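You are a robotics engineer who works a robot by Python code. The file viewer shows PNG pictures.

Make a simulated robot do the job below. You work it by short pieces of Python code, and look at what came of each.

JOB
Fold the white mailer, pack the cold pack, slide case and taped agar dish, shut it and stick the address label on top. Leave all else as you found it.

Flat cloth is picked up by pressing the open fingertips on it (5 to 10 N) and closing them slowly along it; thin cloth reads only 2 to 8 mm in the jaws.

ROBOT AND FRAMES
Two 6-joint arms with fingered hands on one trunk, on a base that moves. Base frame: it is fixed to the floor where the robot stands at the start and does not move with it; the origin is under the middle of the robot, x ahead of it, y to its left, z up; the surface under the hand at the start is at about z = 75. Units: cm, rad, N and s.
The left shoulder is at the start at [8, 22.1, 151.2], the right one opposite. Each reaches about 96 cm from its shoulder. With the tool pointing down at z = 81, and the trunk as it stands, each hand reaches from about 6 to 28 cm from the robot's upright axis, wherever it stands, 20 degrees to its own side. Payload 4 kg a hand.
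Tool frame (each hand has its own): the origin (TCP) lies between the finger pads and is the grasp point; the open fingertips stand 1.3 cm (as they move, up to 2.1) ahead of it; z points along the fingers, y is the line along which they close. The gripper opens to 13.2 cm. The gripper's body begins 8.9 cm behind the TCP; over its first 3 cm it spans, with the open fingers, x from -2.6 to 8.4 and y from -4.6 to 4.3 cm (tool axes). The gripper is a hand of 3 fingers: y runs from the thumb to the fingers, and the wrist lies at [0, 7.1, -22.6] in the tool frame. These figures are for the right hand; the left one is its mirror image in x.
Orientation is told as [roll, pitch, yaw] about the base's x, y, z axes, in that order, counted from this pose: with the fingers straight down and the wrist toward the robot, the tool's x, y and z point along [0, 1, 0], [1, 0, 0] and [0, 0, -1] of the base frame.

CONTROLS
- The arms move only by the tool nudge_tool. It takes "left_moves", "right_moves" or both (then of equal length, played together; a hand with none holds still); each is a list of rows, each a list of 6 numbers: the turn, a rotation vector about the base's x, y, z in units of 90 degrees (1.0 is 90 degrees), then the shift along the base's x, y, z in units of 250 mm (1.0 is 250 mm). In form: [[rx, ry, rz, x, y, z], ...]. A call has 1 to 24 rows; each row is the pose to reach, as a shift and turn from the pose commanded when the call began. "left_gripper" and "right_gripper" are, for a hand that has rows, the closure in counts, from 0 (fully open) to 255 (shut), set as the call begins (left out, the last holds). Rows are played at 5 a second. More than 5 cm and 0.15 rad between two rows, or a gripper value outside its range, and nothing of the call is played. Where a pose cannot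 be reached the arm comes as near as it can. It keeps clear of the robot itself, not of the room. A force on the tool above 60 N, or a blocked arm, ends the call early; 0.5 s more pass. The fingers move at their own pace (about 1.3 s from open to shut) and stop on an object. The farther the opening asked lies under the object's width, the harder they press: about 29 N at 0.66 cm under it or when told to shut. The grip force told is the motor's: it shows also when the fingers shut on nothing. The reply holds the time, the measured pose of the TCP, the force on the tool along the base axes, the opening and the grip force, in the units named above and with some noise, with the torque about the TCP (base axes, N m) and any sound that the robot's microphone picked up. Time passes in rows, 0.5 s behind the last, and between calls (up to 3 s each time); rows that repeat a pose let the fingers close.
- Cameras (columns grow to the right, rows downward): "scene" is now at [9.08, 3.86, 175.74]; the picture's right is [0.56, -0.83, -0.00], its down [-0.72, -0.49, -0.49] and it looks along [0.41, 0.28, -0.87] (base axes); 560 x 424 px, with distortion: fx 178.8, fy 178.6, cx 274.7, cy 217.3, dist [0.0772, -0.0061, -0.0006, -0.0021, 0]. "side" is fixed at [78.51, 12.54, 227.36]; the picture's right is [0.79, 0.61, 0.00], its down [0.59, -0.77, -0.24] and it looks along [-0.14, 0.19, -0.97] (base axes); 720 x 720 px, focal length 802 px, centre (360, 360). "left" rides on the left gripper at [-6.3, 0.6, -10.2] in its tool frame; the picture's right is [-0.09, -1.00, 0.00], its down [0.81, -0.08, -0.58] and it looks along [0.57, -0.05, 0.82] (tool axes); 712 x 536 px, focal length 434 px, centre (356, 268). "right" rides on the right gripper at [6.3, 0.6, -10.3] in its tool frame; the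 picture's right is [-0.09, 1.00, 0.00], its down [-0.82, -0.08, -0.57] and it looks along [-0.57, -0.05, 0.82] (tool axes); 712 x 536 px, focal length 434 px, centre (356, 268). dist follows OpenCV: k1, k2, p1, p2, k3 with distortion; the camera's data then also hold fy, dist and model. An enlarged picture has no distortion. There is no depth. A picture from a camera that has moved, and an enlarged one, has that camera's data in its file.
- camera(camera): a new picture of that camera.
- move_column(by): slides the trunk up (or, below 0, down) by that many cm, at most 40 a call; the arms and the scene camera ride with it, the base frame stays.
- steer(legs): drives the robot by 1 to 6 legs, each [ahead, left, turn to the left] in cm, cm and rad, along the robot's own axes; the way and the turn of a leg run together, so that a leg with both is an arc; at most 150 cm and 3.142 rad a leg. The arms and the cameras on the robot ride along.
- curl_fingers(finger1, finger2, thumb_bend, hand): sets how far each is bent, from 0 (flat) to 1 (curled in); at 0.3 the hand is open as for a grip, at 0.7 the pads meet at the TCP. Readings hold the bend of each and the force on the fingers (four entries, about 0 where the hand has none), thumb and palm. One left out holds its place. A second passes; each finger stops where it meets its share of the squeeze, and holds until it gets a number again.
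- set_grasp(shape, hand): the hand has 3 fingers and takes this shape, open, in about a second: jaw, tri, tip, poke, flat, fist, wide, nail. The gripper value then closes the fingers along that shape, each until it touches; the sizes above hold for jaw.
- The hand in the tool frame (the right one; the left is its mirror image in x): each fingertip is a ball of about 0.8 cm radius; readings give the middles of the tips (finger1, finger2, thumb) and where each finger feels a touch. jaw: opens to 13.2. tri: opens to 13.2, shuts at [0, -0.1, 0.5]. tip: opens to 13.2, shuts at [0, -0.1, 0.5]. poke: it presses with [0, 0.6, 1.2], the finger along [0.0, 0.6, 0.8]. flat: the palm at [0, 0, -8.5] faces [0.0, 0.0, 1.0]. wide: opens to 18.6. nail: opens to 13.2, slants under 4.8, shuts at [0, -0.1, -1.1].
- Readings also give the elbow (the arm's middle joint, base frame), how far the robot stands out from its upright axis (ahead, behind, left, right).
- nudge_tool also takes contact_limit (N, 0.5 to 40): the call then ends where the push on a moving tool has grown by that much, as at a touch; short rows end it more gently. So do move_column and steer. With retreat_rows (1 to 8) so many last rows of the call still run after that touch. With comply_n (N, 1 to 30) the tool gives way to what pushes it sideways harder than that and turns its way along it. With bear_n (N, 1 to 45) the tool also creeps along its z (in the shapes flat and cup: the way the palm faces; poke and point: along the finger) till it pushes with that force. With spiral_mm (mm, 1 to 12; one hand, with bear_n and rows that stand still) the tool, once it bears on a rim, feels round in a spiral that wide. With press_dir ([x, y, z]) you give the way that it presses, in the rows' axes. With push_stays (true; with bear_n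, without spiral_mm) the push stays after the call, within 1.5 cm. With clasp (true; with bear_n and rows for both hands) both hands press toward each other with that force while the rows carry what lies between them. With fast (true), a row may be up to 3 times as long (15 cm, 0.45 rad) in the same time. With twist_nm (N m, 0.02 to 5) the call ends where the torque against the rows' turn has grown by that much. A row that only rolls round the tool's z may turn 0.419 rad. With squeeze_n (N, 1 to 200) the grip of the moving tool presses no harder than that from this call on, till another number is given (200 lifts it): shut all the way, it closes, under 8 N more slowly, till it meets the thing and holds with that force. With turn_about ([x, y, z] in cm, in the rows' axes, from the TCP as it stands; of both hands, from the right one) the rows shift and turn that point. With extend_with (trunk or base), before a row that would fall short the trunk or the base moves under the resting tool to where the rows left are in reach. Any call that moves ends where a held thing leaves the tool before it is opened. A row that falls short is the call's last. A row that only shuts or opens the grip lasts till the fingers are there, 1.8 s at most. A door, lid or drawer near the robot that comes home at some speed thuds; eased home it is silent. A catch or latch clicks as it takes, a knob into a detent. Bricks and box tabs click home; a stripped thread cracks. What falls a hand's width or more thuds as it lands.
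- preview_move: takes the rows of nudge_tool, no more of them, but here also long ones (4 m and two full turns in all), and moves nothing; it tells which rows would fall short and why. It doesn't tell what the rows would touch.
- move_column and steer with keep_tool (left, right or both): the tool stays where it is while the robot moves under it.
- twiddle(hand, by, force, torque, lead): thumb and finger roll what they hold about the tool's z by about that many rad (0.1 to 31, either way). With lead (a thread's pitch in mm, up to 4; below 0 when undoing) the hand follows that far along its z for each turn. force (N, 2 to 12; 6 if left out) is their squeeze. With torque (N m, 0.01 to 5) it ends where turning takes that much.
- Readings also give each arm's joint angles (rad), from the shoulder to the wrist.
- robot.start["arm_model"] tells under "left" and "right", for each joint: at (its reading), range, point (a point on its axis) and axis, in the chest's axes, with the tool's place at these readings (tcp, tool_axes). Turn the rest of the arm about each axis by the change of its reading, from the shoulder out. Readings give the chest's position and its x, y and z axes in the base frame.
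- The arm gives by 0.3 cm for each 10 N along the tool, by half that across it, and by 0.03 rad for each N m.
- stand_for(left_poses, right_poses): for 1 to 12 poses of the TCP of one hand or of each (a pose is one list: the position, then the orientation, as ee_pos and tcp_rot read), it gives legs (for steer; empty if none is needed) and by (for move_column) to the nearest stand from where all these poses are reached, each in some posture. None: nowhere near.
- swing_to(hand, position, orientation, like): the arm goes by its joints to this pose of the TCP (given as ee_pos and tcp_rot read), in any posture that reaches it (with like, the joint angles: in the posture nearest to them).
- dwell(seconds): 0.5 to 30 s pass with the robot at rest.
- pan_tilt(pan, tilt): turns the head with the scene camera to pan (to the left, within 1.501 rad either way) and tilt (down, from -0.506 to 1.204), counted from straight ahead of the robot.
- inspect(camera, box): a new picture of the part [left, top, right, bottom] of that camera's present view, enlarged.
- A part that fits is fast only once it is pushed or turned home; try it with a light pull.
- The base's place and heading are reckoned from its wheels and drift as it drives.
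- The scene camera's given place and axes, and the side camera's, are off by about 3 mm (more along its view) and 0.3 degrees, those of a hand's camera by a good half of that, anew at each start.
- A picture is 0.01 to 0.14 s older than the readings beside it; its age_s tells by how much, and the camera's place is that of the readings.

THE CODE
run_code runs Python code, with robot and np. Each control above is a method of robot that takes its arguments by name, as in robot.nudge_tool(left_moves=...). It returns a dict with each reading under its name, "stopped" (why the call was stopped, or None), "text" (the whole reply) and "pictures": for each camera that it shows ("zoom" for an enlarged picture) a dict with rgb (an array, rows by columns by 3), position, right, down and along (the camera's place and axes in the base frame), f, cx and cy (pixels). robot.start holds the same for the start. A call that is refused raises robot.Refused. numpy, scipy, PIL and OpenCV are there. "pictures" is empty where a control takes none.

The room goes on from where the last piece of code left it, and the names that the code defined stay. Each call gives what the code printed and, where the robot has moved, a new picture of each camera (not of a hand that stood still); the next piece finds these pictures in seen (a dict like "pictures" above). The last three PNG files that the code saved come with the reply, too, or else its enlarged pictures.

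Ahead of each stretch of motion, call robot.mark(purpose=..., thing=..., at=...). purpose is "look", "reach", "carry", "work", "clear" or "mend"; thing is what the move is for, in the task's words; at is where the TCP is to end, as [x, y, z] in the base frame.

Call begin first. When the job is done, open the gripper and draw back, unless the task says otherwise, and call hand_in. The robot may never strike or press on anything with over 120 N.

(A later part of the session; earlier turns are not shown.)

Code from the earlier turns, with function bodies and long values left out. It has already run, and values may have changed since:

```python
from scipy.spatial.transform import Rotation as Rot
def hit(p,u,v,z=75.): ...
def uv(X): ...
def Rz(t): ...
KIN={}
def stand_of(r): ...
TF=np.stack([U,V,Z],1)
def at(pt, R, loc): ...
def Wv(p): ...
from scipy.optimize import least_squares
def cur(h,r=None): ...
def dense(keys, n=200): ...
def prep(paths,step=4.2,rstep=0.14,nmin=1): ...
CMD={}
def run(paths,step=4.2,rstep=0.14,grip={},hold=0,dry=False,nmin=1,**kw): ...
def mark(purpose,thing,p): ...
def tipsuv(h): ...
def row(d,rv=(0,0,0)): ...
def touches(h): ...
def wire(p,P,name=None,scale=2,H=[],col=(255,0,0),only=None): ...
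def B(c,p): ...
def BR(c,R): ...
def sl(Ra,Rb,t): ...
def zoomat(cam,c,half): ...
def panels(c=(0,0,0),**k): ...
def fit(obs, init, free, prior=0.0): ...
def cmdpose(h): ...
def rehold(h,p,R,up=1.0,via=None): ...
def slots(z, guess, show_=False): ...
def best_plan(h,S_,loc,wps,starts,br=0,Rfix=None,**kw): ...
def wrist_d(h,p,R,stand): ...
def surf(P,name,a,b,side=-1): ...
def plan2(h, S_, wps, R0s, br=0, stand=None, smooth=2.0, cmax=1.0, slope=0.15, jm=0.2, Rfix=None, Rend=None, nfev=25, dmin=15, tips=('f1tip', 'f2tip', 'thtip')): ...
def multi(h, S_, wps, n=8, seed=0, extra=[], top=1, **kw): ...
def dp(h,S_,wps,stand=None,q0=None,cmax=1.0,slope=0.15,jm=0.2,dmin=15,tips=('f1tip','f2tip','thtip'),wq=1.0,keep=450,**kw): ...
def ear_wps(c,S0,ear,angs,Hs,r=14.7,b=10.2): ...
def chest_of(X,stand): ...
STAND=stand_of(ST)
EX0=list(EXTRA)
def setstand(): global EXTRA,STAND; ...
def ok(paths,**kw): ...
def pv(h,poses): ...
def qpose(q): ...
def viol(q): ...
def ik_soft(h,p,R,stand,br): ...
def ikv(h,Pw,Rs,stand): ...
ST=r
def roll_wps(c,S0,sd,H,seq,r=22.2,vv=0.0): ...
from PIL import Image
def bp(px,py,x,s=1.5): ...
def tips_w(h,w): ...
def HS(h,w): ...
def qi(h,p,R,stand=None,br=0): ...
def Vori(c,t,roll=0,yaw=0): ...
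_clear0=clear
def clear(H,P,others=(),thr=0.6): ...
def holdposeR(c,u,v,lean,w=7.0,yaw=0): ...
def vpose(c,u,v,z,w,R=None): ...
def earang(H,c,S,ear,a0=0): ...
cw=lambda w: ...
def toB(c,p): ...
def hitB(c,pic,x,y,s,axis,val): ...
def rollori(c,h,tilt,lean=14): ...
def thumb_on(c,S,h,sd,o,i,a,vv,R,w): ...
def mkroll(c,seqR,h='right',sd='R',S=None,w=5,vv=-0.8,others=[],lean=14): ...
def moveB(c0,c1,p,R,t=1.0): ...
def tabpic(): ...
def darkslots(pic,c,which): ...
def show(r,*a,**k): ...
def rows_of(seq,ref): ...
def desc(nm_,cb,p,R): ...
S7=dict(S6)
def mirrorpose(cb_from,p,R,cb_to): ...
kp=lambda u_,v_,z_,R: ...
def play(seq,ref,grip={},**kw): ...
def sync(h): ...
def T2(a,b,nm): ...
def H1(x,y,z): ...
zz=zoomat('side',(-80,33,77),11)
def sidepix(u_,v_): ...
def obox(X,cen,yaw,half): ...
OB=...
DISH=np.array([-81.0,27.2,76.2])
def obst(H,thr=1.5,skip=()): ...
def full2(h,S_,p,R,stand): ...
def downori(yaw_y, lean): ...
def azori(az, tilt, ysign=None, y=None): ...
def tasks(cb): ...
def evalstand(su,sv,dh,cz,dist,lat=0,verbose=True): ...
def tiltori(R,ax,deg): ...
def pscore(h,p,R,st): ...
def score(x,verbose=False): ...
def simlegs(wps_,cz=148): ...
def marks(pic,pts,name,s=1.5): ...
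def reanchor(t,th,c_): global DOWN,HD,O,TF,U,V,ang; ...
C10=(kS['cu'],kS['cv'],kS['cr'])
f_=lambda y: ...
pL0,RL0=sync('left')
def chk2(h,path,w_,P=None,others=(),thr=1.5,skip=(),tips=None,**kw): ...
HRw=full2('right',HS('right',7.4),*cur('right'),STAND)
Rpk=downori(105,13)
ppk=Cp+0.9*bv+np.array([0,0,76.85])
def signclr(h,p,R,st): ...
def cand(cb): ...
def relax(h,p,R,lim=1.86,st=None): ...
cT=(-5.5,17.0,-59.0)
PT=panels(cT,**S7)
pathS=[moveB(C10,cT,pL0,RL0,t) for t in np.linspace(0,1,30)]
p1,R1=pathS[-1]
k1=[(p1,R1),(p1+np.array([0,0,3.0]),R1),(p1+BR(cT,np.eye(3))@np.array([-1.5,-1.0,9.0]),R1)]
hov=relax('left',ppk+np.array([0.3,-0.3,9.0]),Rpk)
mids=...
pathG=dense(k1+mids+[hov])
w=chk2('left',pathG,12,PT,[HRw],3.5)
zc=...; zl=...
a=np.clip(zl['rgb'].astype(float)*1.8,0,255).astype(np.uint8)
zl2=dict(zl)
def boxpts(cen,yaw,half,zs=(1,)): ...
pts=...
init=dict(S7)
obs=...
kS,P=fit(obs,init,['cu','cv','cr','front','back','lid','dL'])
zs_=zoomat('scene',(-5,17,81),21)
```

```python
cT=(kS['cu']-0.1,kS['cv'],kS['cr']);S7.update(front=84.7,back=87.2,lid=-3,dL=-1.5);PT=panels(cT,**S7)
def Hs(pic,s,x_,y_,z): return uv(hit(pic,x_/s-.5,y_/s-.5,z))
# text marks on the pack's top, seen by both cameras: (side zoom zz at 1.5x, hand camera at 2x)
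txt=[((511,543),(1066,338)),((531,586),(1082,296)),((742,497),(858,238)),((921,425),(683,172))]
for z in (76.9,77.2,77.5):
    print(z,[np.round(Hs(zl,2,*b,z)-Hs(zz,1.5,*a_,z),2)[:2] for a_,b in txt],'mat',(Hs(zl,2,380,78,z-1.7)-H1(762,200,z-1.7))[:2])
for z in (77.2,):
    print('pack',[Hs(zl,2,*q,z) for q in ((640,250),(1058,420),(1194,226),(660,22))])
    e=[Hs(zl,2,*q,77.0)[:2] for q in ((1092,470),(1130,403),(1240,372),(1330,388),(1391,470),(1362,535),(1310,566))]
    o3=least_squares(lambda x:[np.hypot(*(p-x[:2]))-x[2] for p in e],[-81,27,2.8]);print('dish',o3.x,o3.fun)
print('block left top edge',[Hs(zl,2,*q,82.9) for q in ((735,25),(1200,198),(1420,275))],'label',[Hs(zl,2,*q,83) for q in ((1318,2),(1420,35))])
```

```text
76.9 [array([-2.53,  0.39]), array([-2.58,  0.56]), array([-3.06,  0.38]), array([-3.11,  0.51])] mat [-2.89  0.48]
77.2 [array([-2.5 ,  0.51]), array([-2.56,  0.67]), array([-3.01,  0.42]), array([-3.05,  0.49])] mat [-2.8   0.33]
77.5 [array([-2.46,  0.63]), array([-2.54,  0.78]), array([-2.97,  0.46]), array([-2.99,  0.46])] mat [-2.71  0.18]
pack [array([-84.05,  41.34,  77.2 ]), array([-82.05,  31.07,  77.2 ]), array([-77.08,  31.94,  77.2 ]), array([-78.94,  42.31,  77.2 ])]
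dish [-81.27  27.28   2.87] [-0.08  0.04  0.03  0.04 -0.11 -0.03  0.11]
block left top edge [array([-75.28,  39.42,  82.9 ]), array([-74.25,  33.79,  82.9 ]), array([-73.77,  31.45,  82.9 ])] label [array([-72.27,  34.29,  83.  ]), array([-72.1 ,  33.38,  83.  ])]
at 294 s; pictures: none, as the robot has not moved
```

```python
for n_ in ('block','label','bar','pack','slide','mat'):
    b=OB[n_];OB[n_]=((b[0][0]-0.28,b[0][1]-0.08,b[0][2]),b[1],b[2])
DISH=np.array([-81.27,27.25,76.2]);OB['pack']=((-80.53,36.67,76.3),10.5,(2.55,5.35,0.85))
Cp=np.array([-80.53,36.67,0]);a9=np.radians(10.5);av=np.array([-np.sin(a9),np.cos(a9),0]);bv=np.array([np.cos(a9),np.sin(a9),0])
for lean in (6,8,10,12):
    Rpk=downori(105,lean);ppk=at(Cp+0.9*bv+np.array([0,0,76.65]),Rpk,(0,0,0.45))
    print(lean,ppk,ik_soft('left',Wv(ppk),Rpk,STAND,0)[1].round(1),qi('left',ppk,Rpk),obst(full2('left',HS('left',12),ppk,Rpk,STAND),1.0))
Rpk=downori(105,9);ppk=at(Cp+0.9*bv+np.array([0,0,76.65]),Rpk,(0,0,0.45))
p0,R0=sync('left')
keys=[(p0,R0),relax('left',ppk+[0,0,5.5],Rpk,1.9),relax('left',ppk+[0,0,2.6],Rpk,1.93),(ppk+[0,0,1.2],Rpk),(ppk,Rpk)]
for p,R in keys: print(p,(TF.T@R)[:,2],qi('left',p,R))
pathD=dense(keys);chk2('left',pathD,12,thr=1.0,step=1.0)
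print(ok({'left':pathD}))
```

```text
6 [-79.6   36.85  77.1 ] 70.8 q [ 1.34  0.52  0.6  -0.26 -1.78 -0.21] m 0.22 D 71 wd 51 {'f1tip-mat': 0.3, 'f2tip-mat': 0.5, 'thtip-mat': 0.4, 'f1-pack': 0.7, 'f1tip-pack': 0.8, 'f2-pack': 0.6, 'f2tip-pack': 0.6, 'th-pack': 0.7, 'thtip-pack': 0.7, 'thtip-dish': 0.8}
8 [-79.58  36.85  77.1 ] 70.7 q [ 1.32  0.52  0.61 -0.28 -1.79 -0.18] m 0.22 D 71 wd 51 {'f1tip-mat': 0.2, 'f2tip-mat': 0.5, 'thtip-mat': 0.4, 'f1-pack': 0.7, 'f1tip-pack': 0.8, 'f2-pack': 0.6, 'f2tip-pack': 0.6, 'th-pack': 0.7, 'thtip-pack': 0.7, 'thtip-dish': 0.8}
10 [-79.57  36.85  77.09] 70.6 q [ 1.31  0.51  0.62 -0.3  -1.79 -0.15] m 0.22 D 71 wd 51 {'f1tip-mat': 0.2, 'f2tip-mat': 0.6, 'thtip-mat': 0.4, 'f1-pack': 0.7, 'f1tip-pack': 0.8, 'f2-pack': 0.6, 'f2tip-pack': 0.6, 'th-pack': 0.7, 'thtip-pack': 0.7, 'thtip-dish': 0.8}
12 [-79.55  36.86  77.09] 70.6 q [ 1.29  0.5   0.62 -0.32 -1.78 -0.12] m 0.22 D 71 wd 51 {'f1tip-mat': 0.1, 'f2tip-mat': 0.6, 'thtip-mat': 0.4, 'f1-pack': 0.7, 'f1tip-pack': 0.8, 'f2-pack': 0.6, 'f2tip-pack': 0.6, 'th-pack': 0.7, 'thtip-pack': 0.7, 'thtip-dish': 0.8}
[-79.22  36.82  85.92] [-0.39  0.28 -0.88] q [ 1.28  0.09  1.51 -0.32 -1.85 -0.13] m 0.15 D 57 wd 42
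[-79.58  36.85  82.59] [-0.27  0.16 -0.95] q [ 1.31  0.22  1.26 -0.3  -1.89 -0.2 ] m 0.11 D 62 wd 46
[-79.58  36.85  79.69] [-0.15 -0.04 -0.99] q [ 1.31  0.45  0.81 -0.3  -1.91 -0.2 ] m 0.10 D 69 wd 51
[-79.58  36.85  78.29] [-0.15 -0.04 -0.99] q [ 1.31  0.48  0.72 -0.29 -1.85 -0.18] m 0.16 D 70 wd 51
[-79.58  36.85  77.09] [-0.15 -0.04 -0.99] q [ 1.31  0.51  0.62 -0.29 -1.79 -0.17] m 0.22 D 71 wd 51
left n 10 margin 0.08 Dmax 70.6 maxdq 0.17 {'f1tip-pack': (0.8, 8), 'f1tip-mat': (0.2, 9), 'thtip-mat': (0.4, 9), 'f1-pack': (0.7, 9), 'f2-pack': (0.6, 9), 'f2tip-pack': (0.6, 8), 'th-pack': (0.7, 9), 'thtip-pack': (0.7, 8), 'thtip-dish': (0.8, 9), 'f2tip-mat': (0.6, 9)}
True
at 294 s; pictures: scene, side
```

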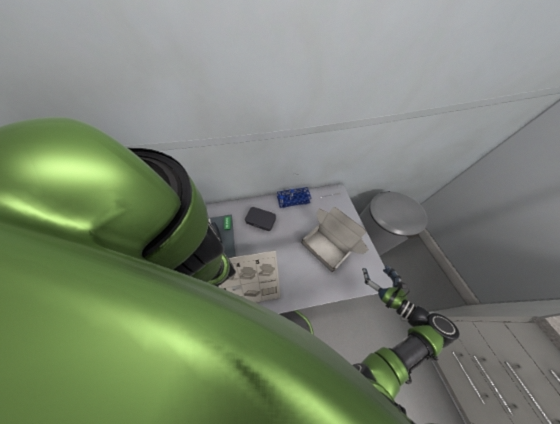

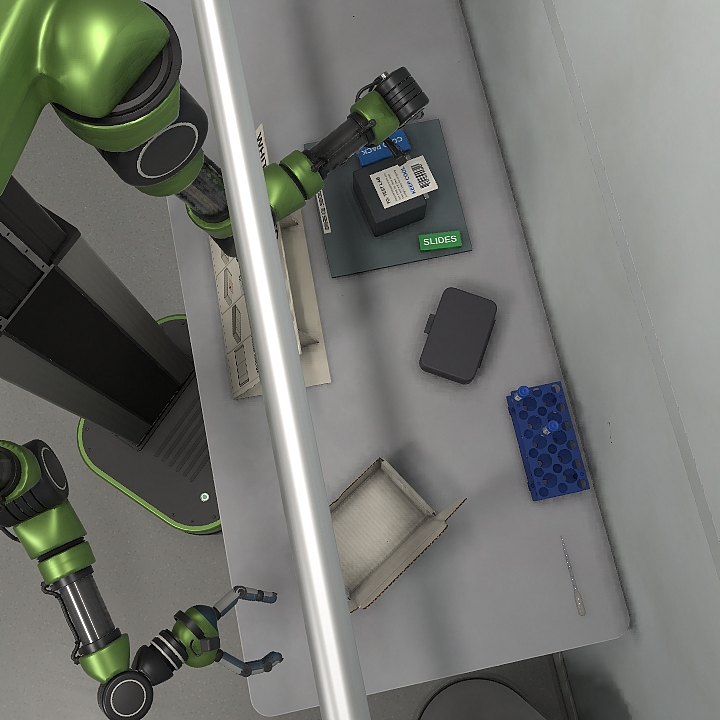

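```python
Rpk=downori(105,7);ppk=at(Cp+0.9*bv+np.array([0,0,76.55]),Rpk,(0,0,0.45))
keys=[(p0,R0),relax('left',ppk+[0,0,5.5],Rpk,1.9),relax('left',ppk+[0,0,2.6],Rpk,1.93),(ppk+[0,0,1.2],Rpk),(ppk,Rpk)]
pathD=dense(keys)
mark('reach','cold pack',ppk)
r=run({'left':pathD},step=1.3,rstep=0.1)
touches('left');print(tipsuv('left'))
zl=robot.camera(camera='left')['pictures']['left'];Image.fromarray(np.clip(zl['rgb']*1.8,0,255).astype(np.uint8)).resize((1068,804),Image.LANCZOS).save('a.png')
```

```text
t 295.9 stopped: None | base [23.91, 12.21, 0.075] chest [23.97, 12.29, 148.11]
  left uvz [-79.97  37.22  77.85] z [-0.13  0.02 -0.99] y [-0.26  0.97  0.05] F [ 0.52 -1.39 18.9 ] w 12.01 g 0.1 ff [13.5, 6.0, 0.0, 0.0, 0.0, 0.0]
  right uvz [ 7.03 -1.29 92.92] z [ 0.12  0.9  -0.41] y [ 0.99 -0.13 -0.  ] F [ 0.41 -0.18  0.1 ] w 7.46 g 0.0 ff [0.1, 0.0, 0.0, 0.0, 0.0, 0.0]
  >> left joints allow a turn about the tool's z of: [2.793, -3.316]
   touch left [-1.5   8.01  0.77] rel [-0.29  0.32  0.59] 0.73 at [-80.69  45.36  77.32]
   touch left [0.68 7.81 1.07] rel [-0.53  0.57  0.65] 1.01 at [-82.76  44.61  77.28]
[[-80.8   44.97  77.92]
 [-83.04  43.91  77.96]
 [-78.22  30.57  77.09]]
at 296 s; pictures: scene, left, side, a.png
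```

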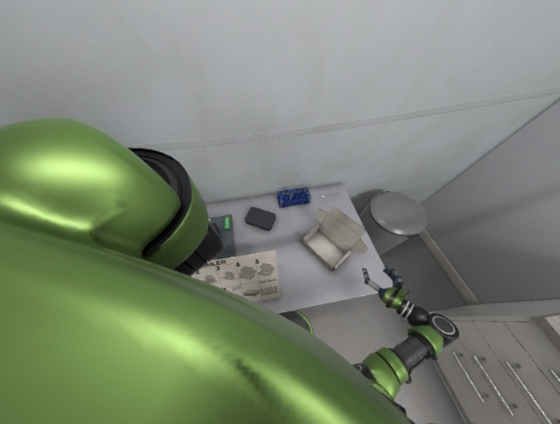

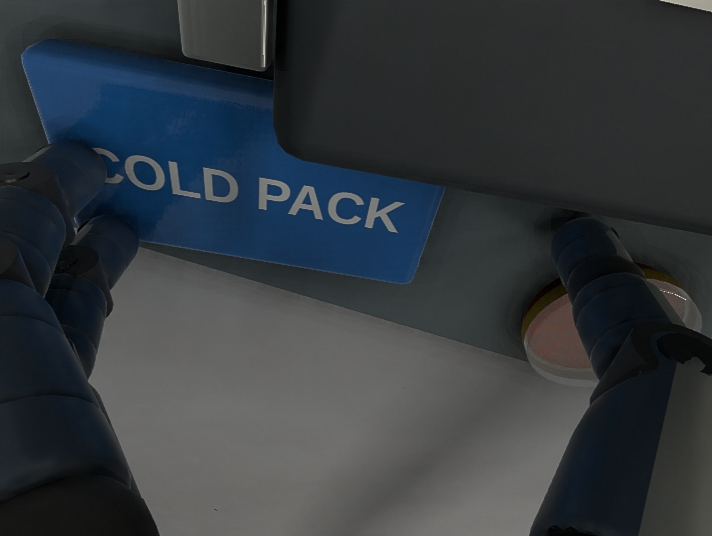

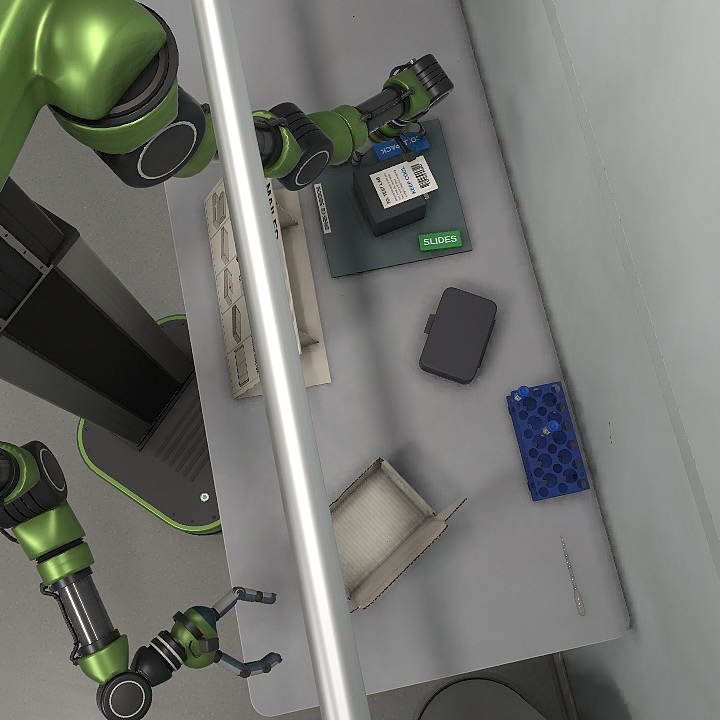

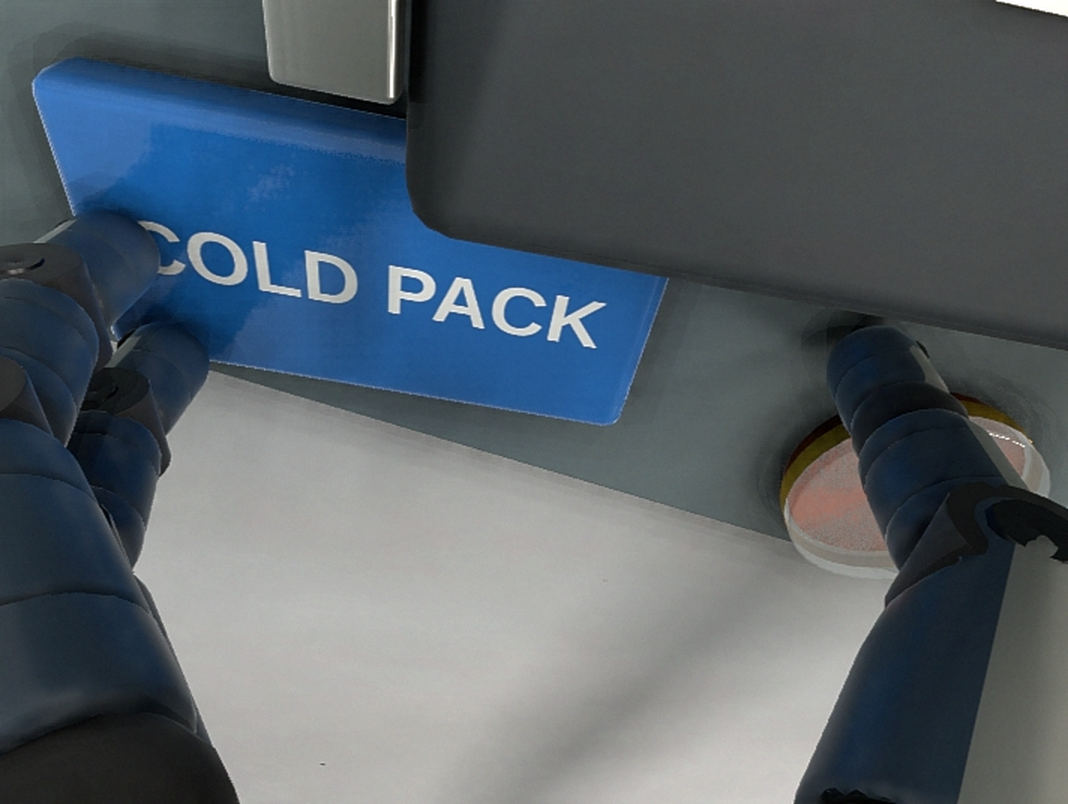

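```python
for z in (77.0,77.25): print(z,[Hs(zl,1.5,*q,z) for q in ((617,425),(33,80),(210,363),(667,280),(405,160),(76,215))])
e=[Hs(zl,1.5,*q,77.0)[:2] for q in ((785,515),(800,480),(845,442),(1030,440),(1049,485),(830,572))]
o3=least_squares(lambda x:[np.hypot(*(p-x[:2]))-x[2] for p in e],[-81,27,2.8]);print('dish',o3.x,o3.fun)
print(ST['left_joint angles'],qi('left',*cur('left')))
zz=zoomat('side',(-79,38,78),13);Image.fromarray(zz['rgb'].astype(np.uint8)).resize((1080,1080),Image.LANCZOS).save('a.png')
seq=run({'left':pathD},step=1.3,rstep=0.1,dry=True) if False else prep({'left':pathD},1.3,0.1)[0]
for p,R in seq['left']: print(p,(TF.T@R)[:,2],qi('left',p,R),[p+TF.T@R@np.array(t) for t in tips_w('left',12)[::2]])
```

```text
77.0 [array([-81.43,  34.83,  77.  ]), array([-78.35,  46.04,  77.  ]), array([-83.17,  43.3 ,  77.  ]), array([-77.83,  35.53,  77.  ]), array([-77.45,  40.41,  77.  ]), array([-80.57,  45.65,  77.  ])]
77.25 [array([-81.21,  34.94,  77.25]), array([-78.21,  45.87,  77.25]), array([-82.92,  43.21,  77.25]), array([-77.7 ,  35.62,  77.25]), array([-77.33,  40.38,  77.25]), array([-80.38,  45.49,  77.25])]
dish [-81.14  27.48   2.86] [-0.08 -0.03  0.09 -0.02 -0.01  0.05]
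[1.333, 0.45, 0.0, 0.763, -0.272, -1.815, -0.22] q [ 1.33  0.46  0.75 -0.27 -1.81 -0.22] m 0.20 D 69 wd 51
[-79.31  36.83  85.29] [-0.36  0.26 -0.89] q [ 1.29  0.11  1.47 -0.31 -1.86 -0.15] m 0.15 D 58 wd 42 [array([-79.99,  43.54,  87.01]), array([-77.88,  30.69,  82.45])]
[-79.47  36.84  84.15] [-0.32  0.23 -0.92] q [ 1.31  0.15  1.4  -0.3  -1.88 -0.18] m 0.13 D 60 wd 44 [array([-80.16,  43.62,  85.56]), array([-77.96,  30.58,  81.63])]
[-79.58  36.85  83.  ] [-0.26  0.19 -0.95] q [ 1.32  0.2   1.3  -0.29 -1.89 -0.21] m 0.12 D 62 wd 45 [array([-80.27,  43.69,  84.07]), array([-78.01,  30.47,  80.84])]
[-79.59  36.85  81.9 ] [-0.21  0.13 -0.97] q [ 1.33  0.26  1.19 -0.28 -1.91 -0.23] m 0.10 D 64 wd 47 [array([-80.3 ,  43.75,  82.49]), array([-77.96,  30.34,  80.23])]
[-79.59  36.85  81.02] [-0.17  0.06 -0.98] q [ 1.33  0.34  1.04 -0.28 -1.93 -0.24] m 0.08 D 66 wd 49 [array([-80.31,  43.78,  81.06]), array([-77.9 ,  30.24,  79.93])]
[-79.59  36.85  79.94] [-0.13 -0.02 -0.99] q [ 1.33  0.43  0.86 -0.28 -1.92 -0.23] m 0.09 D 68 wd 51 [array([-80.3 ,  43.76,  79.45]), array([-77.86,  30.18,  79.39])]
[-79.59  36.85  78.78] [-0.12 -0.03 -0.99] q [ 1.33  0.47  0.74 -0.28 -1.87 -0.22] m 0.14 D 70 wd 51 [array([-80.3 ,  43.75,  78.17]), array([-77.86,  30.17,  78.37])]
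[-79.59  36.85  77.63] [-0.12 -0.03 -0.99] q [ 1.33  0.5   0.65 -0.27 -1.81 -0.2 ] m 0.19 D 70 wd 51 [array([-80.3 ,  43.75,  77.02]), array([-77.86,  30.17,  77.21])]
[-79.59  36.85  77.  ] [-0.12 -0.03 -0.99] q [ 1.33  0.52  0.6  -0.27 -1.78 -0.19] m 0.23 D 71 wd 51 [array([-80.3 ,  43.75,  76.39]), array([-77.86,  30.17,  76.58])]
at 296 s; pictures: a.png
```

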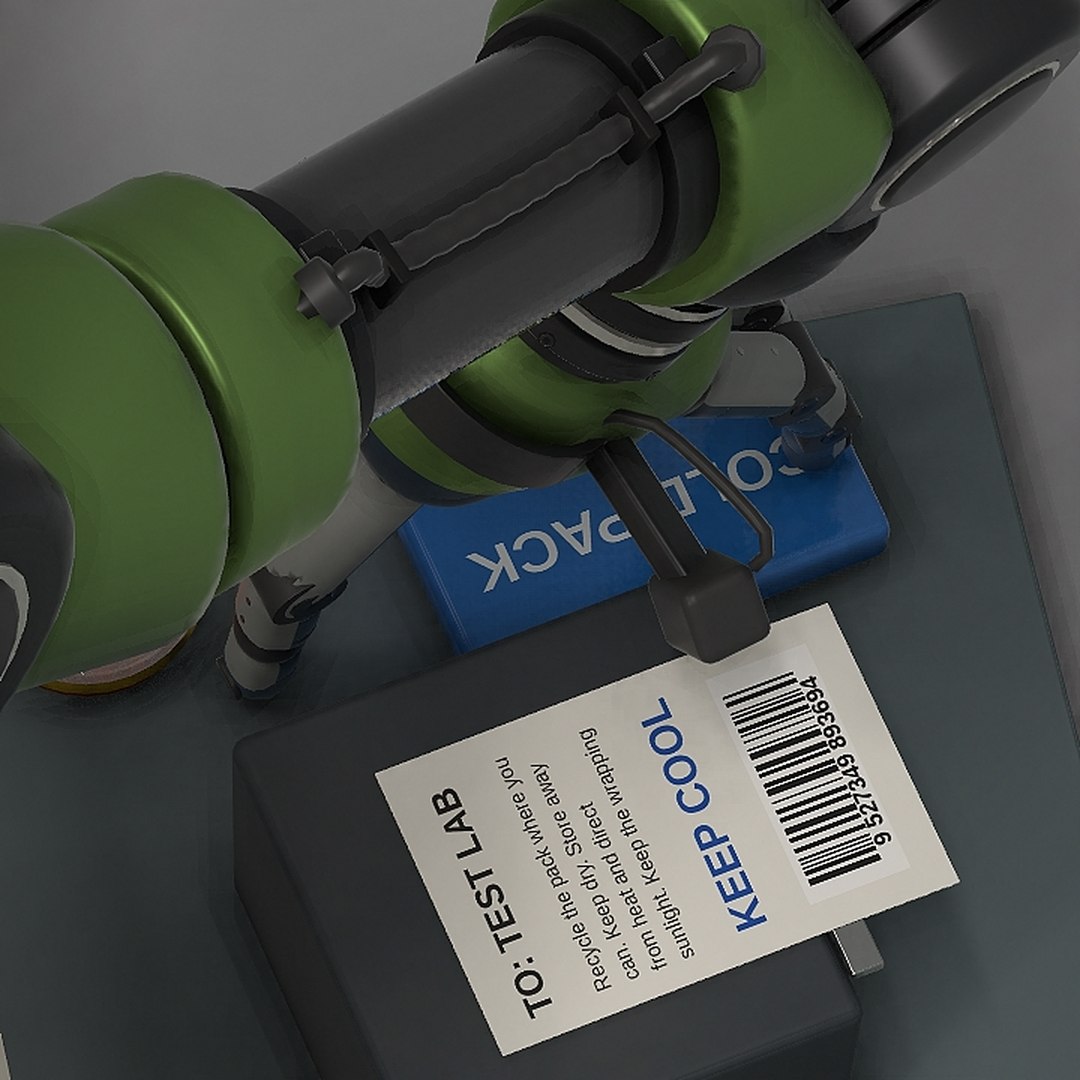

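```python
Cp=np.array([-79.75,40.4,0]);OB['pack']=((-79.75,40.4,76.3),11.6,(2.55,5.35,0.85));DISH=np.array([-81.2,27.35,76.2])
for lean in (5,8):
  Rpk=downori(101.6,lean);ppk=at(Cp+np.array([0,0,76.55]),Rpk,(0,0,0.45))
  for dz in (0,1.5,2,2.5,3):
    print(lean,dz,ik_soft('left',Wv(ppk+[0,0,dz]),Rpk,STAND,0)[1].round(1),qi('left',ppk+[0,0,dz],Rpk))
print(obst(full2('left',HS('left',12.2),ppk,Rpk,STAND),2.0))
```

```text
5 0 73.0 q [ 1.3   0.67  0.35 -0.26 -1.68 -0.22] m 0.05 D 73 wd 54
5 1.5 72.0 q [ 1.3   0.69  0.35 -0.26 -1.7  -0.22] m 0.05 D 72 wd 54
5 2 71.7 q [ 1.3   0.66  0.42 -0.27 -1.74 -0.23] m 0.12 D 72 wd 54
5 2.5 71.4 q [ 1.3   0.63  0.5  -0.27 -1.78 -0.24] m 0.20 D 71 wd 54
5 3 71.0 q [ 1.3   0.61  0.55 -0.27 -1.81 -0.25] m 0.19 D 71 wd 54
8 0 72.8 q [ 1.28  0.67  0.35 -0.29 -1.67 -0.17] m 0.05 D 73 wd 54
8 1.5 71.8 q [ 1.28  0.67  0.38 -0.29 -1.7  -0.18] m 0.08 D 72 wd 54
8 2 71.5 q [ 1.28  0.63  0.47 -0.29 -1.75 -0.19] m 0.17 D 72 wd 54
8 2.5 71.2 q [ 1.28  0.61  0.53 -0.3  -1.79 -0.2 ] m 0.22 D 71 wd 54
8 3 70.9 q [ 1.28  0.59  0.58 -0.3  -1.82 -0.21] m 0.19 D 71 wd 54
{'f1-mat': 1.0, 'f1tip-mat': 0.1, 'f2-mat': 1.3, 'f2tip-mat': 0.4, 'th-mat': 1.2, 'thtip-mat': 0.3, 'f1-pack': 0.7, 'f1tip-pack': 0.8, 'f2-pack': 0.7, 'f2tip-pack': 0.8, 'th-pack': 0.7, 'thtip-pack': 0.9}
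at 296 s; pictures: none, as the robot has not moved
```

```python
p0,R0=CMD['left']
Rpk=downori(101.6,7);ppk=at(Cp+np.array([0,0,76.55]),Rpk,(0,0,0.45));pup=ppk+[0,0,3.5]
pth=dense([(p0,R0),(p0+[0,0,2.0],R0),(p0+[0,0.7,2.9],R0),(pup,Rpk)])
print(ok({'left':pth}),qi('left',pup,Rpk))
mark('mend','cold pack',pup)
r=run({'left':pth},step=0.9)
zl=robot.camera(camera='left')['pictures']['left'];zl2=dict(zl);zl2['rgb']=np.clip(zl['rgb']*1.8,0,255)
marks(zl2,boxpts(*OB['pack'])+[t-[0,0,3.5] for t in tipsuv('left')],'a.png',1.5)
```

```text
True q [ 1.29  0.58  0.62 -0.29 -1.85 -0.23] m 0.16 D 71 wd 54
t 298.2 stopped: None | base [23.91, 12.22, 0.075] chest [24.07, 12.57, 148.03]
  left uvz [-79.72  40.36  80.49] z [-0.13 -0.03 -0.99] y [-0.2   0.98 -0.  ] F [0.01 0.14 0.8 ] w 11.95 g 0.0 ff [0.0, 0.0, 0.1, 0.0, 0.0, 0.0]
  right uvz [ 6.88 -1.11 93.  ] z [ 0.12  0.9  -0.41] y [ 0.99 -0.13 -0.  ] F [-0.24 -0.33 -0.8 ] w 7.46 g 0.2 ff [0.0, 0.0, 0.0, 0.0, 0.0, 0.1]
  >> left joints allow a turn about the tool's z of: [2.618, -3.316]
[-81.17  34.65  77.15] 743 369
[-83.32  45.13  77.15] 315 336
[-78.33  46.15  77.15] 277 123
[-76.18  35.67  77.15] 820 173
[-79.94  47.31  76.39] 230 168
[-82.32  46.78  76.7 ] 251 275
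[-78.38  33.58  76.61] 837 276
at 298 s; pictures: scene, left, side, a.png
```

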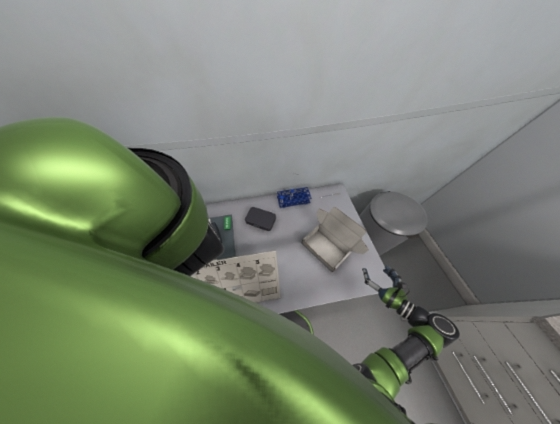

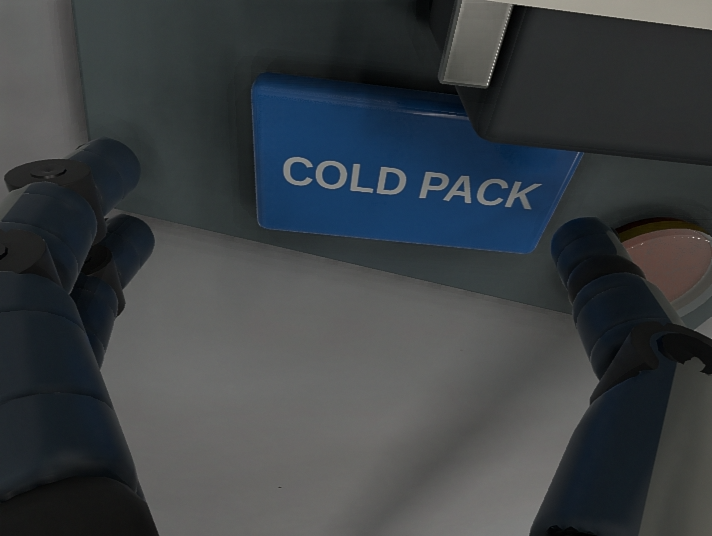

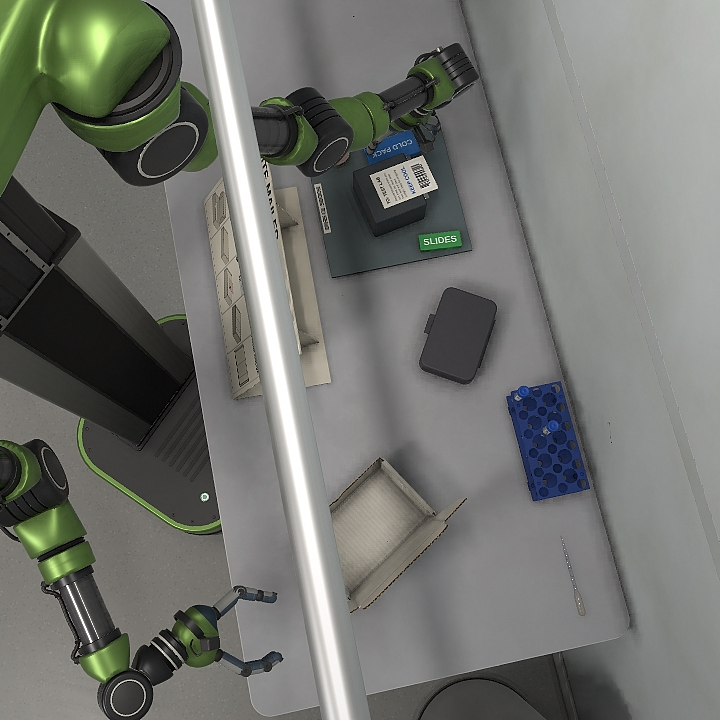

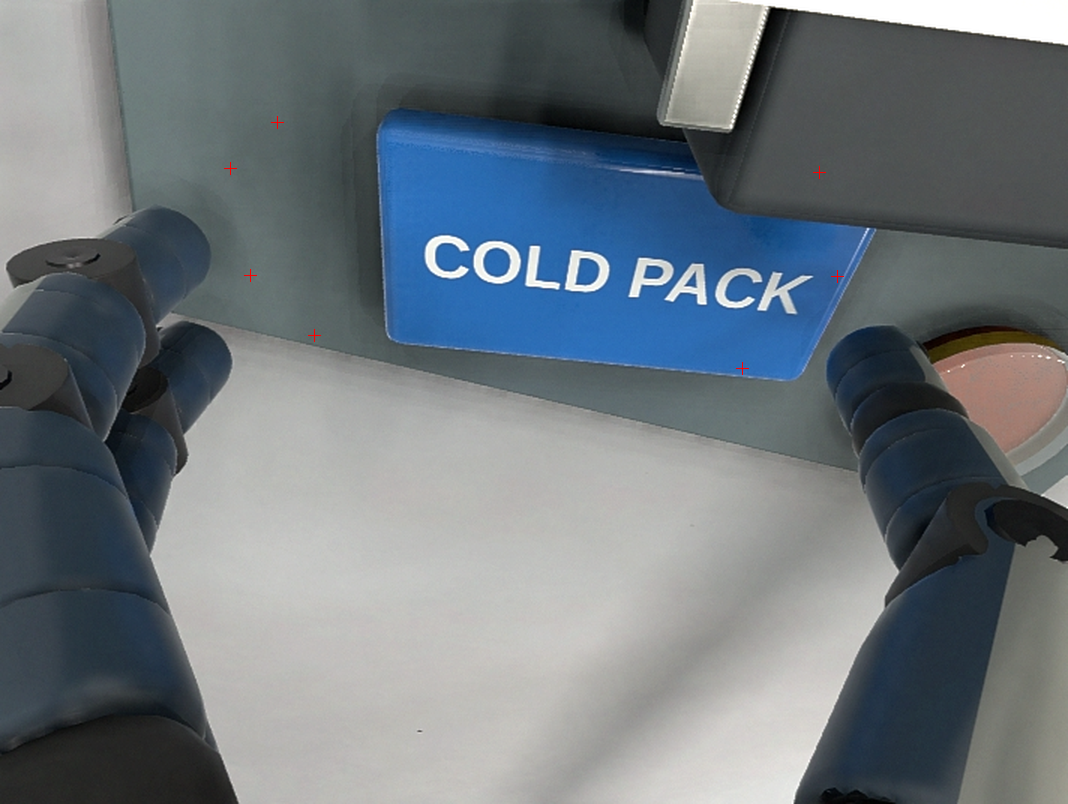

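```python
q=[Hs(zl,1.5,*q,77.1) for q in ((387,342),(800,381),(378,128),(873,230))];print(q)
Cp=(q[1]+q[2])/2;Cp[2]=0;d=q[0]-q[1];az=np.degrees(np.arctan2(d[1],d[0]));print(Cp,az,np.linalg.norm(d))
OB['pack']=((Cp[0],Cp[1],76.3),az-90,(2.55,5.35,0.85))
Rpk=downori(az,7);ppk=at(Cp+0.3*bv+np.array([0,0,76.55]),Rpk,(0,0,0.45))
print(obst(full2('left',HS('left',12),ppk,Rpk,STAND),2.0))
for dz in (0,1,2,3.5): print(dz,ik_soft('left',Wv(ppk+[0,0,dz]),Rpk,STAND,0)[1].round(1),qi('left',ppk+[0,0,dz],Rpk))
```

```text
[array([-83.03,  43.4 ,  77.1 ]), array([-81.14,  33.01,  77.1 ]), array([-77.89,  44.29,  77.1 ]), array([-76.96,  33.85,  77.1 ])]
[-79.52  38.65   0.  ] 100.26590644161674 10.56419413511282
{'f1-mat': 1.0, 'f1tip-mat': 0.1, 'f2-mat': 1.3, 'f2tip-mat': 0.4, 'th-mat': 1.2, 'thtip-mat': 0.3, 'f1-pack': 0.6, 'f1tip-pack': 0.7, 'f2-pack': 0.6, 'f2tip-pack': 0.7, 'th-pack': 0.7, 'thtip-pack': 0.7, 'thtip-dish': 1.9}
0 71.5 q [ 1.29  0.6   0.47 -0.3  -1.71 -0.22] m 0.17 D 72 wd 52
1 70.8 q [ 1.29  0.55  0.59 -0.3  -1.78 -0.24] m 0.23 D 71 wd 52
2 70.2 q [ 1.29  0.52  0.68 -0.31 -1.84 -0.26] m 0.17 D 70 wd 52
3.5 69.2 q [ 1.29  0.48  0.78 -0.31 -1.9  -0.28] m 0.10 D 69 wd 52
at 298 s; pictures: none, as the robot has not moved
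```

```python
pup=ppk+[0,0,3.5]
mark('mend','cold pack',ppk)
r=run({'left':dense([sync('left'),(pup,Rpk)])},step=0.8)
r=robot.move_column(by=-3.5,contact_limit=5);show(r);CMD.clear();setstand()
EXTRA=[EX0[0],([0,0,-9],[1,1,-8]),EX0[2],([0,0,-9],[1,1,-8]),([57,-150,0],[130,-25,95])]
touches('left');print(tipsuv('left'))
zl=robot.camera(camera='left')['pictures']['left'];zl2=dict(zl);zl2['rgb']=np.clip(zl['rgb']*1.8,0,255)
marks(zl2,boxpts(*OB['pack']),'a.png',1.5)
```

```text
t 299.5 stopped: None | base [23.91, 12.22, 0.075] chest [24.05, 12.56, 148.03]
  left uvz [-79.32  38.8   80.59] z [-0.12 -0.02 -0.99] y [-0.18  0.98  0.  ] F [1.1  0.41 0.4 ] w 11.95 g 0.0 ff [0.0, 0.1, 0.1, 0.0, 0.1, 0.1]
  right uvz [ 6.87 -1.1  92.99] z [ 0.12  0.9  -0.41] y [ 0.99 -0.13 -0.  ] F [0.  0.  0.4] w 7.46 g 0.2 ff [0.1, 0.0, 0.0, 0.0, 0.0, 0.0]
  >> left joints allow a turn about the tool's z of: [2.618, -3.316]
t 302.1 stopped: None | base [23.91, 12.22, 0.075] chest [24.08, 12.6, 144.69]
  left uvz [-79.18  38.77  77.23] z [-0.12 -0.02 -0.99] y [-0.18  0.98  0.  ] F [ 0.28 -0.95  1.8 ] w 11.96 g 0.0 ff [2.2, 0.0, 0.0, 0.0, 0.0, 0.1]
  right uvz [ 7.   -1.15 89.63] z [ 0.12  0.9  -0.41] y [ 0.99 -0.13 -0.  ] F [-0.92 -0.78  0.2 ] w 7.46 g 0.1 ff [0.1, 0.0, 0.1, 0.0, 0.1, 0.0]
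   touch left [-1.63  7.33  1.16] rel [-0.4   0.47  0.74] 0.96 at [-79.04  46.25  75.91]
[[-79.26  45.73  76.69]
 [-81.65  45.24  76.97]
 [-77.96  31.97  76.81]]
[-81.07  32.93  77.15] 778 482
[-82.98  43.46  77.15] 278 444
[-77.96  44.37  77.15] 224 217
[-76.05  33.84  77.15] 883 279
at 302 s; pictures: scene, right, left, side, a.png
```

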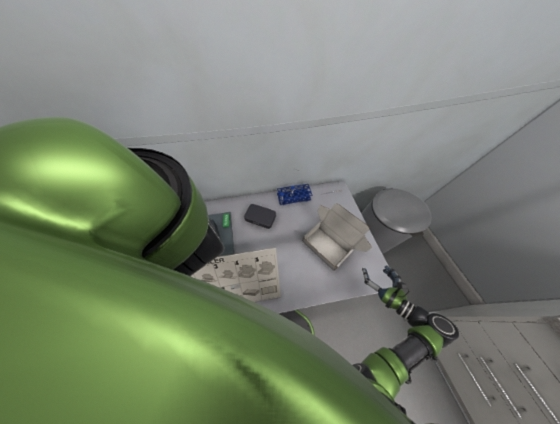

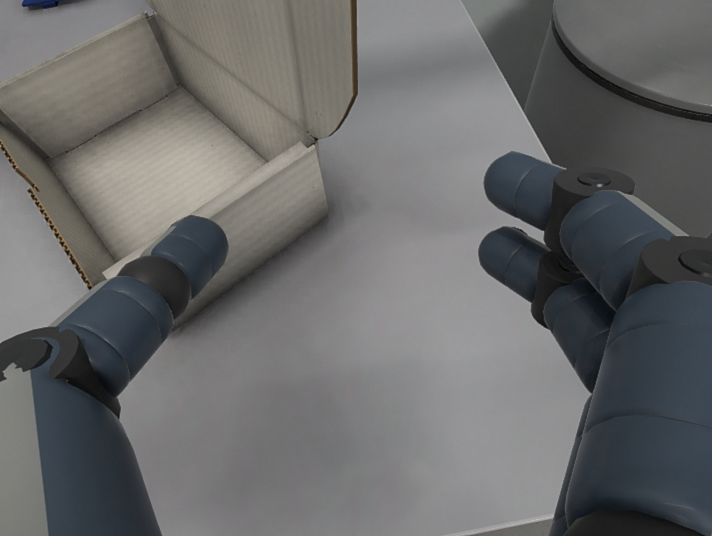

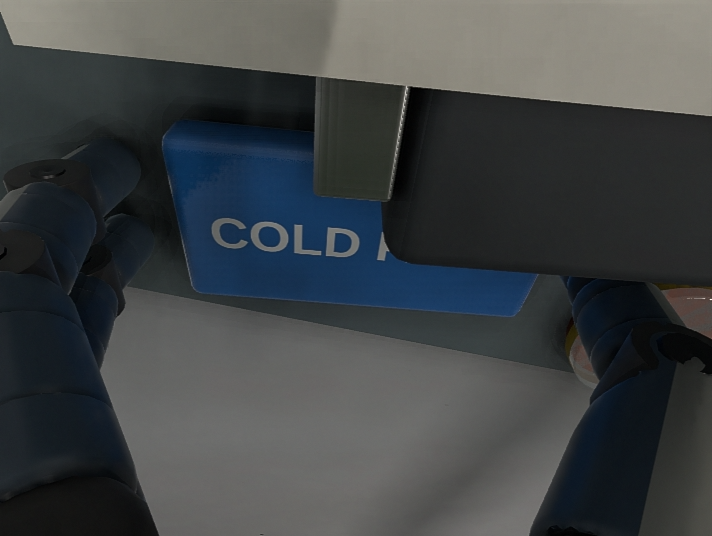

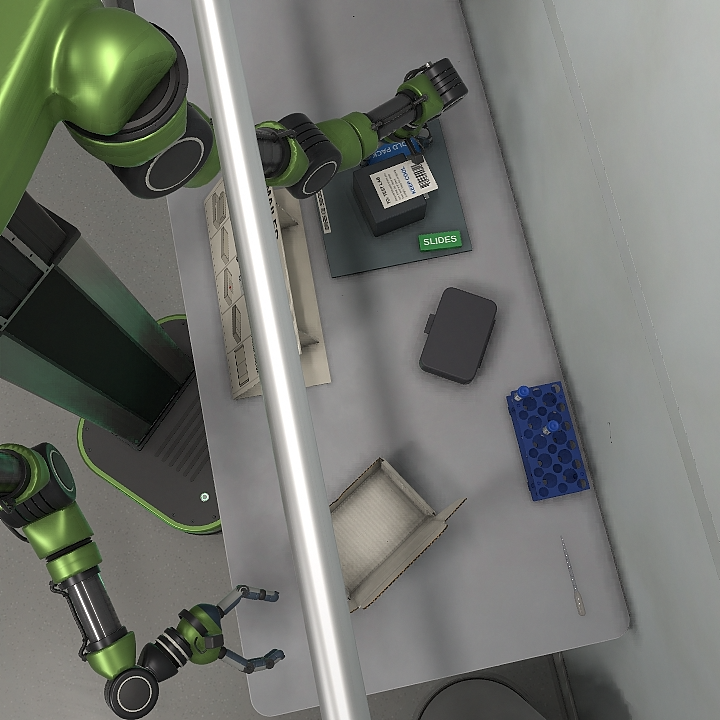

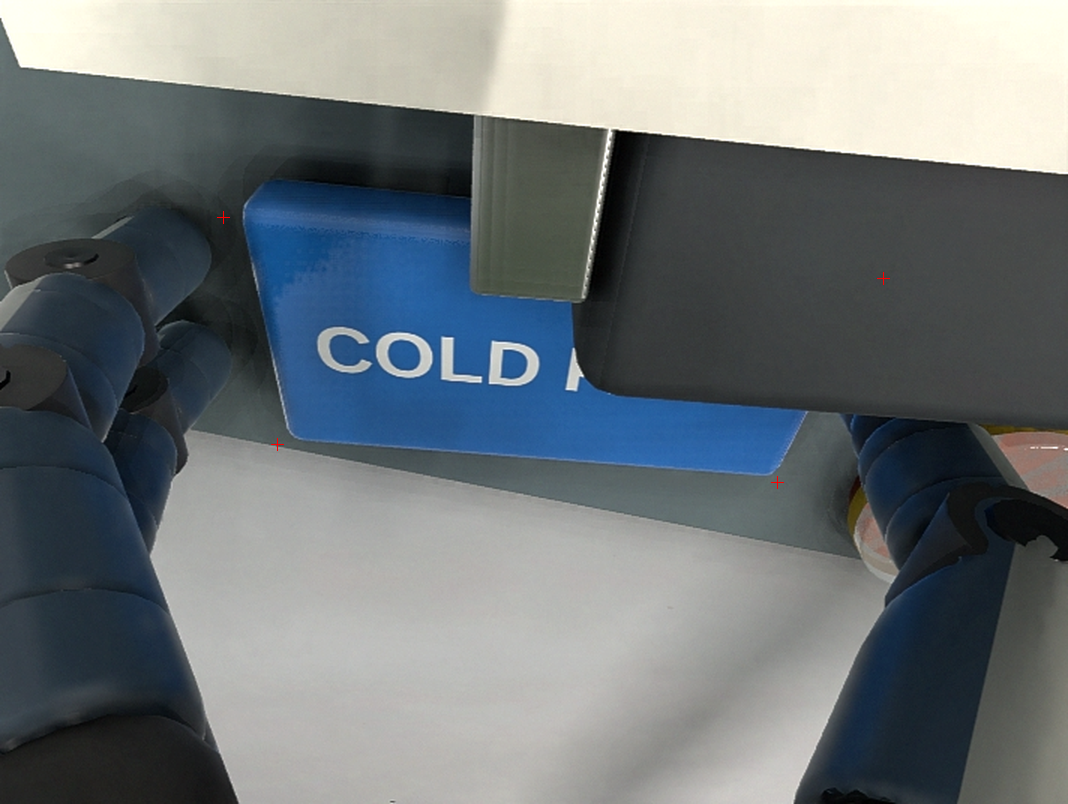

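```python
ZLAB1=zl
mark('reach','cold pack',cur('left')[0])
r=robot.nudge_tool(left_moves=[row((0,0,0.05))]*3,left_gripper=255,squeeze_n=14);show(r);touches('left');print(tipsuv('left'))
if 9.8<r['left_grip_width']<11.2:
    mark('carry','cold pack',cur('left')[0]+[0,0,3.5])
    r=robot.move_column(by=3.4);show(r);CMD.clear();STAND=stand_of(ST);touches('left')
zl=robot.camera(camera='left')['pictures']['left'];Image.fromarray(np.clip(zl['rgb']*1.8,0,255).astype(np.uint8)).resize((1068,804),Image.LANCZOS).save('a.png')
```

```text
t 303.8 stopped: None | base [23.91, 12.22, 0.075] chest [24.08, 12.61, 144.68]
  left uvz [-79.5   38.85  77.21] z [-0.12 -0.01 -0.99] y [-0.18  0.98  0.01] F [ 0.55 -0.19  3.8 ] w 10.45 g 14.2 ff [9.0, 7.0, 0.1, 0.0, 12.6, 0.0]
  right uvz [ 6.88 -1.12 89.59] z [ 0.12  0.9  -0.41] y [ 0.99 -0.13 -0.  ] F [-0.49 -0.81 -0.1 ] w 7.46 g 0.1 ff [0.0, 0.0, 0.0, 0.0, 0.0, 0.0]
  >> left joints allow a turn about the tool's z of: [2.618, -3.316]
   touch left [-1.32  6.03  0.75] rel [-0.14 -0.11  0.34] 0.38 at [-79.4   45.01  76.37]
   touch left [1.15 5.66 0.55] rel [ 0.04 -0.57  0.06] 0.57 at [-81.72  44.2   76.85]
   touch left [ 0.07 -5.49  0.33] rel [ 0.02  0.59 -0.1 ] 0.6 at [-78.61  33.44  76.84]
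[[-79.51  45.1   76.72]
 [-81.77  44.77  76.91]
 [-78.49  32.86  76.73]]
t 304.9 stopped: None | base [23.91, 12.22, 0.075] chest [24.01, 12.67, 147.72]
  left uvz [-79.38  38.94  80.48] z [-0.12 -0.02 -0.99] y [-0.18  0.98  0.  ] F [ 0.58  0.09 -0.7 ] w 10.45 g 13.9 ff [7.7, 7.1, 0.0, 0.1, 14.9, 0.0]
  right uvz [ 6.91 -1.07 92.93] z [ 0.12  0.9  -0.41] y [ 0.99 -0.13 -0.  ] F [-0.08 -0.06  0.  ] w 7.46 g 0.2 ff [0.0, 0.0, 0.1, 0.0, 0.0, 0.1]
   touch left [-1.21  5.43  0.48] rel [ 0.   -0.62  0.04] 0.62 at [-79.23  44.49  79.88]
   touch left [1.22 5.53 0.5 ] rel [-0.05 -0.5  -0.1 ] 0.51 at [-81.62  44.15  80.14]
   touch left [-0.03 -5.53  0.21] rel [-0.08  0.55 -0.22] 0.6 at [-78.38  33.51  80.25]
at 305 s; pictures: scene, right, left, side, a.png
```

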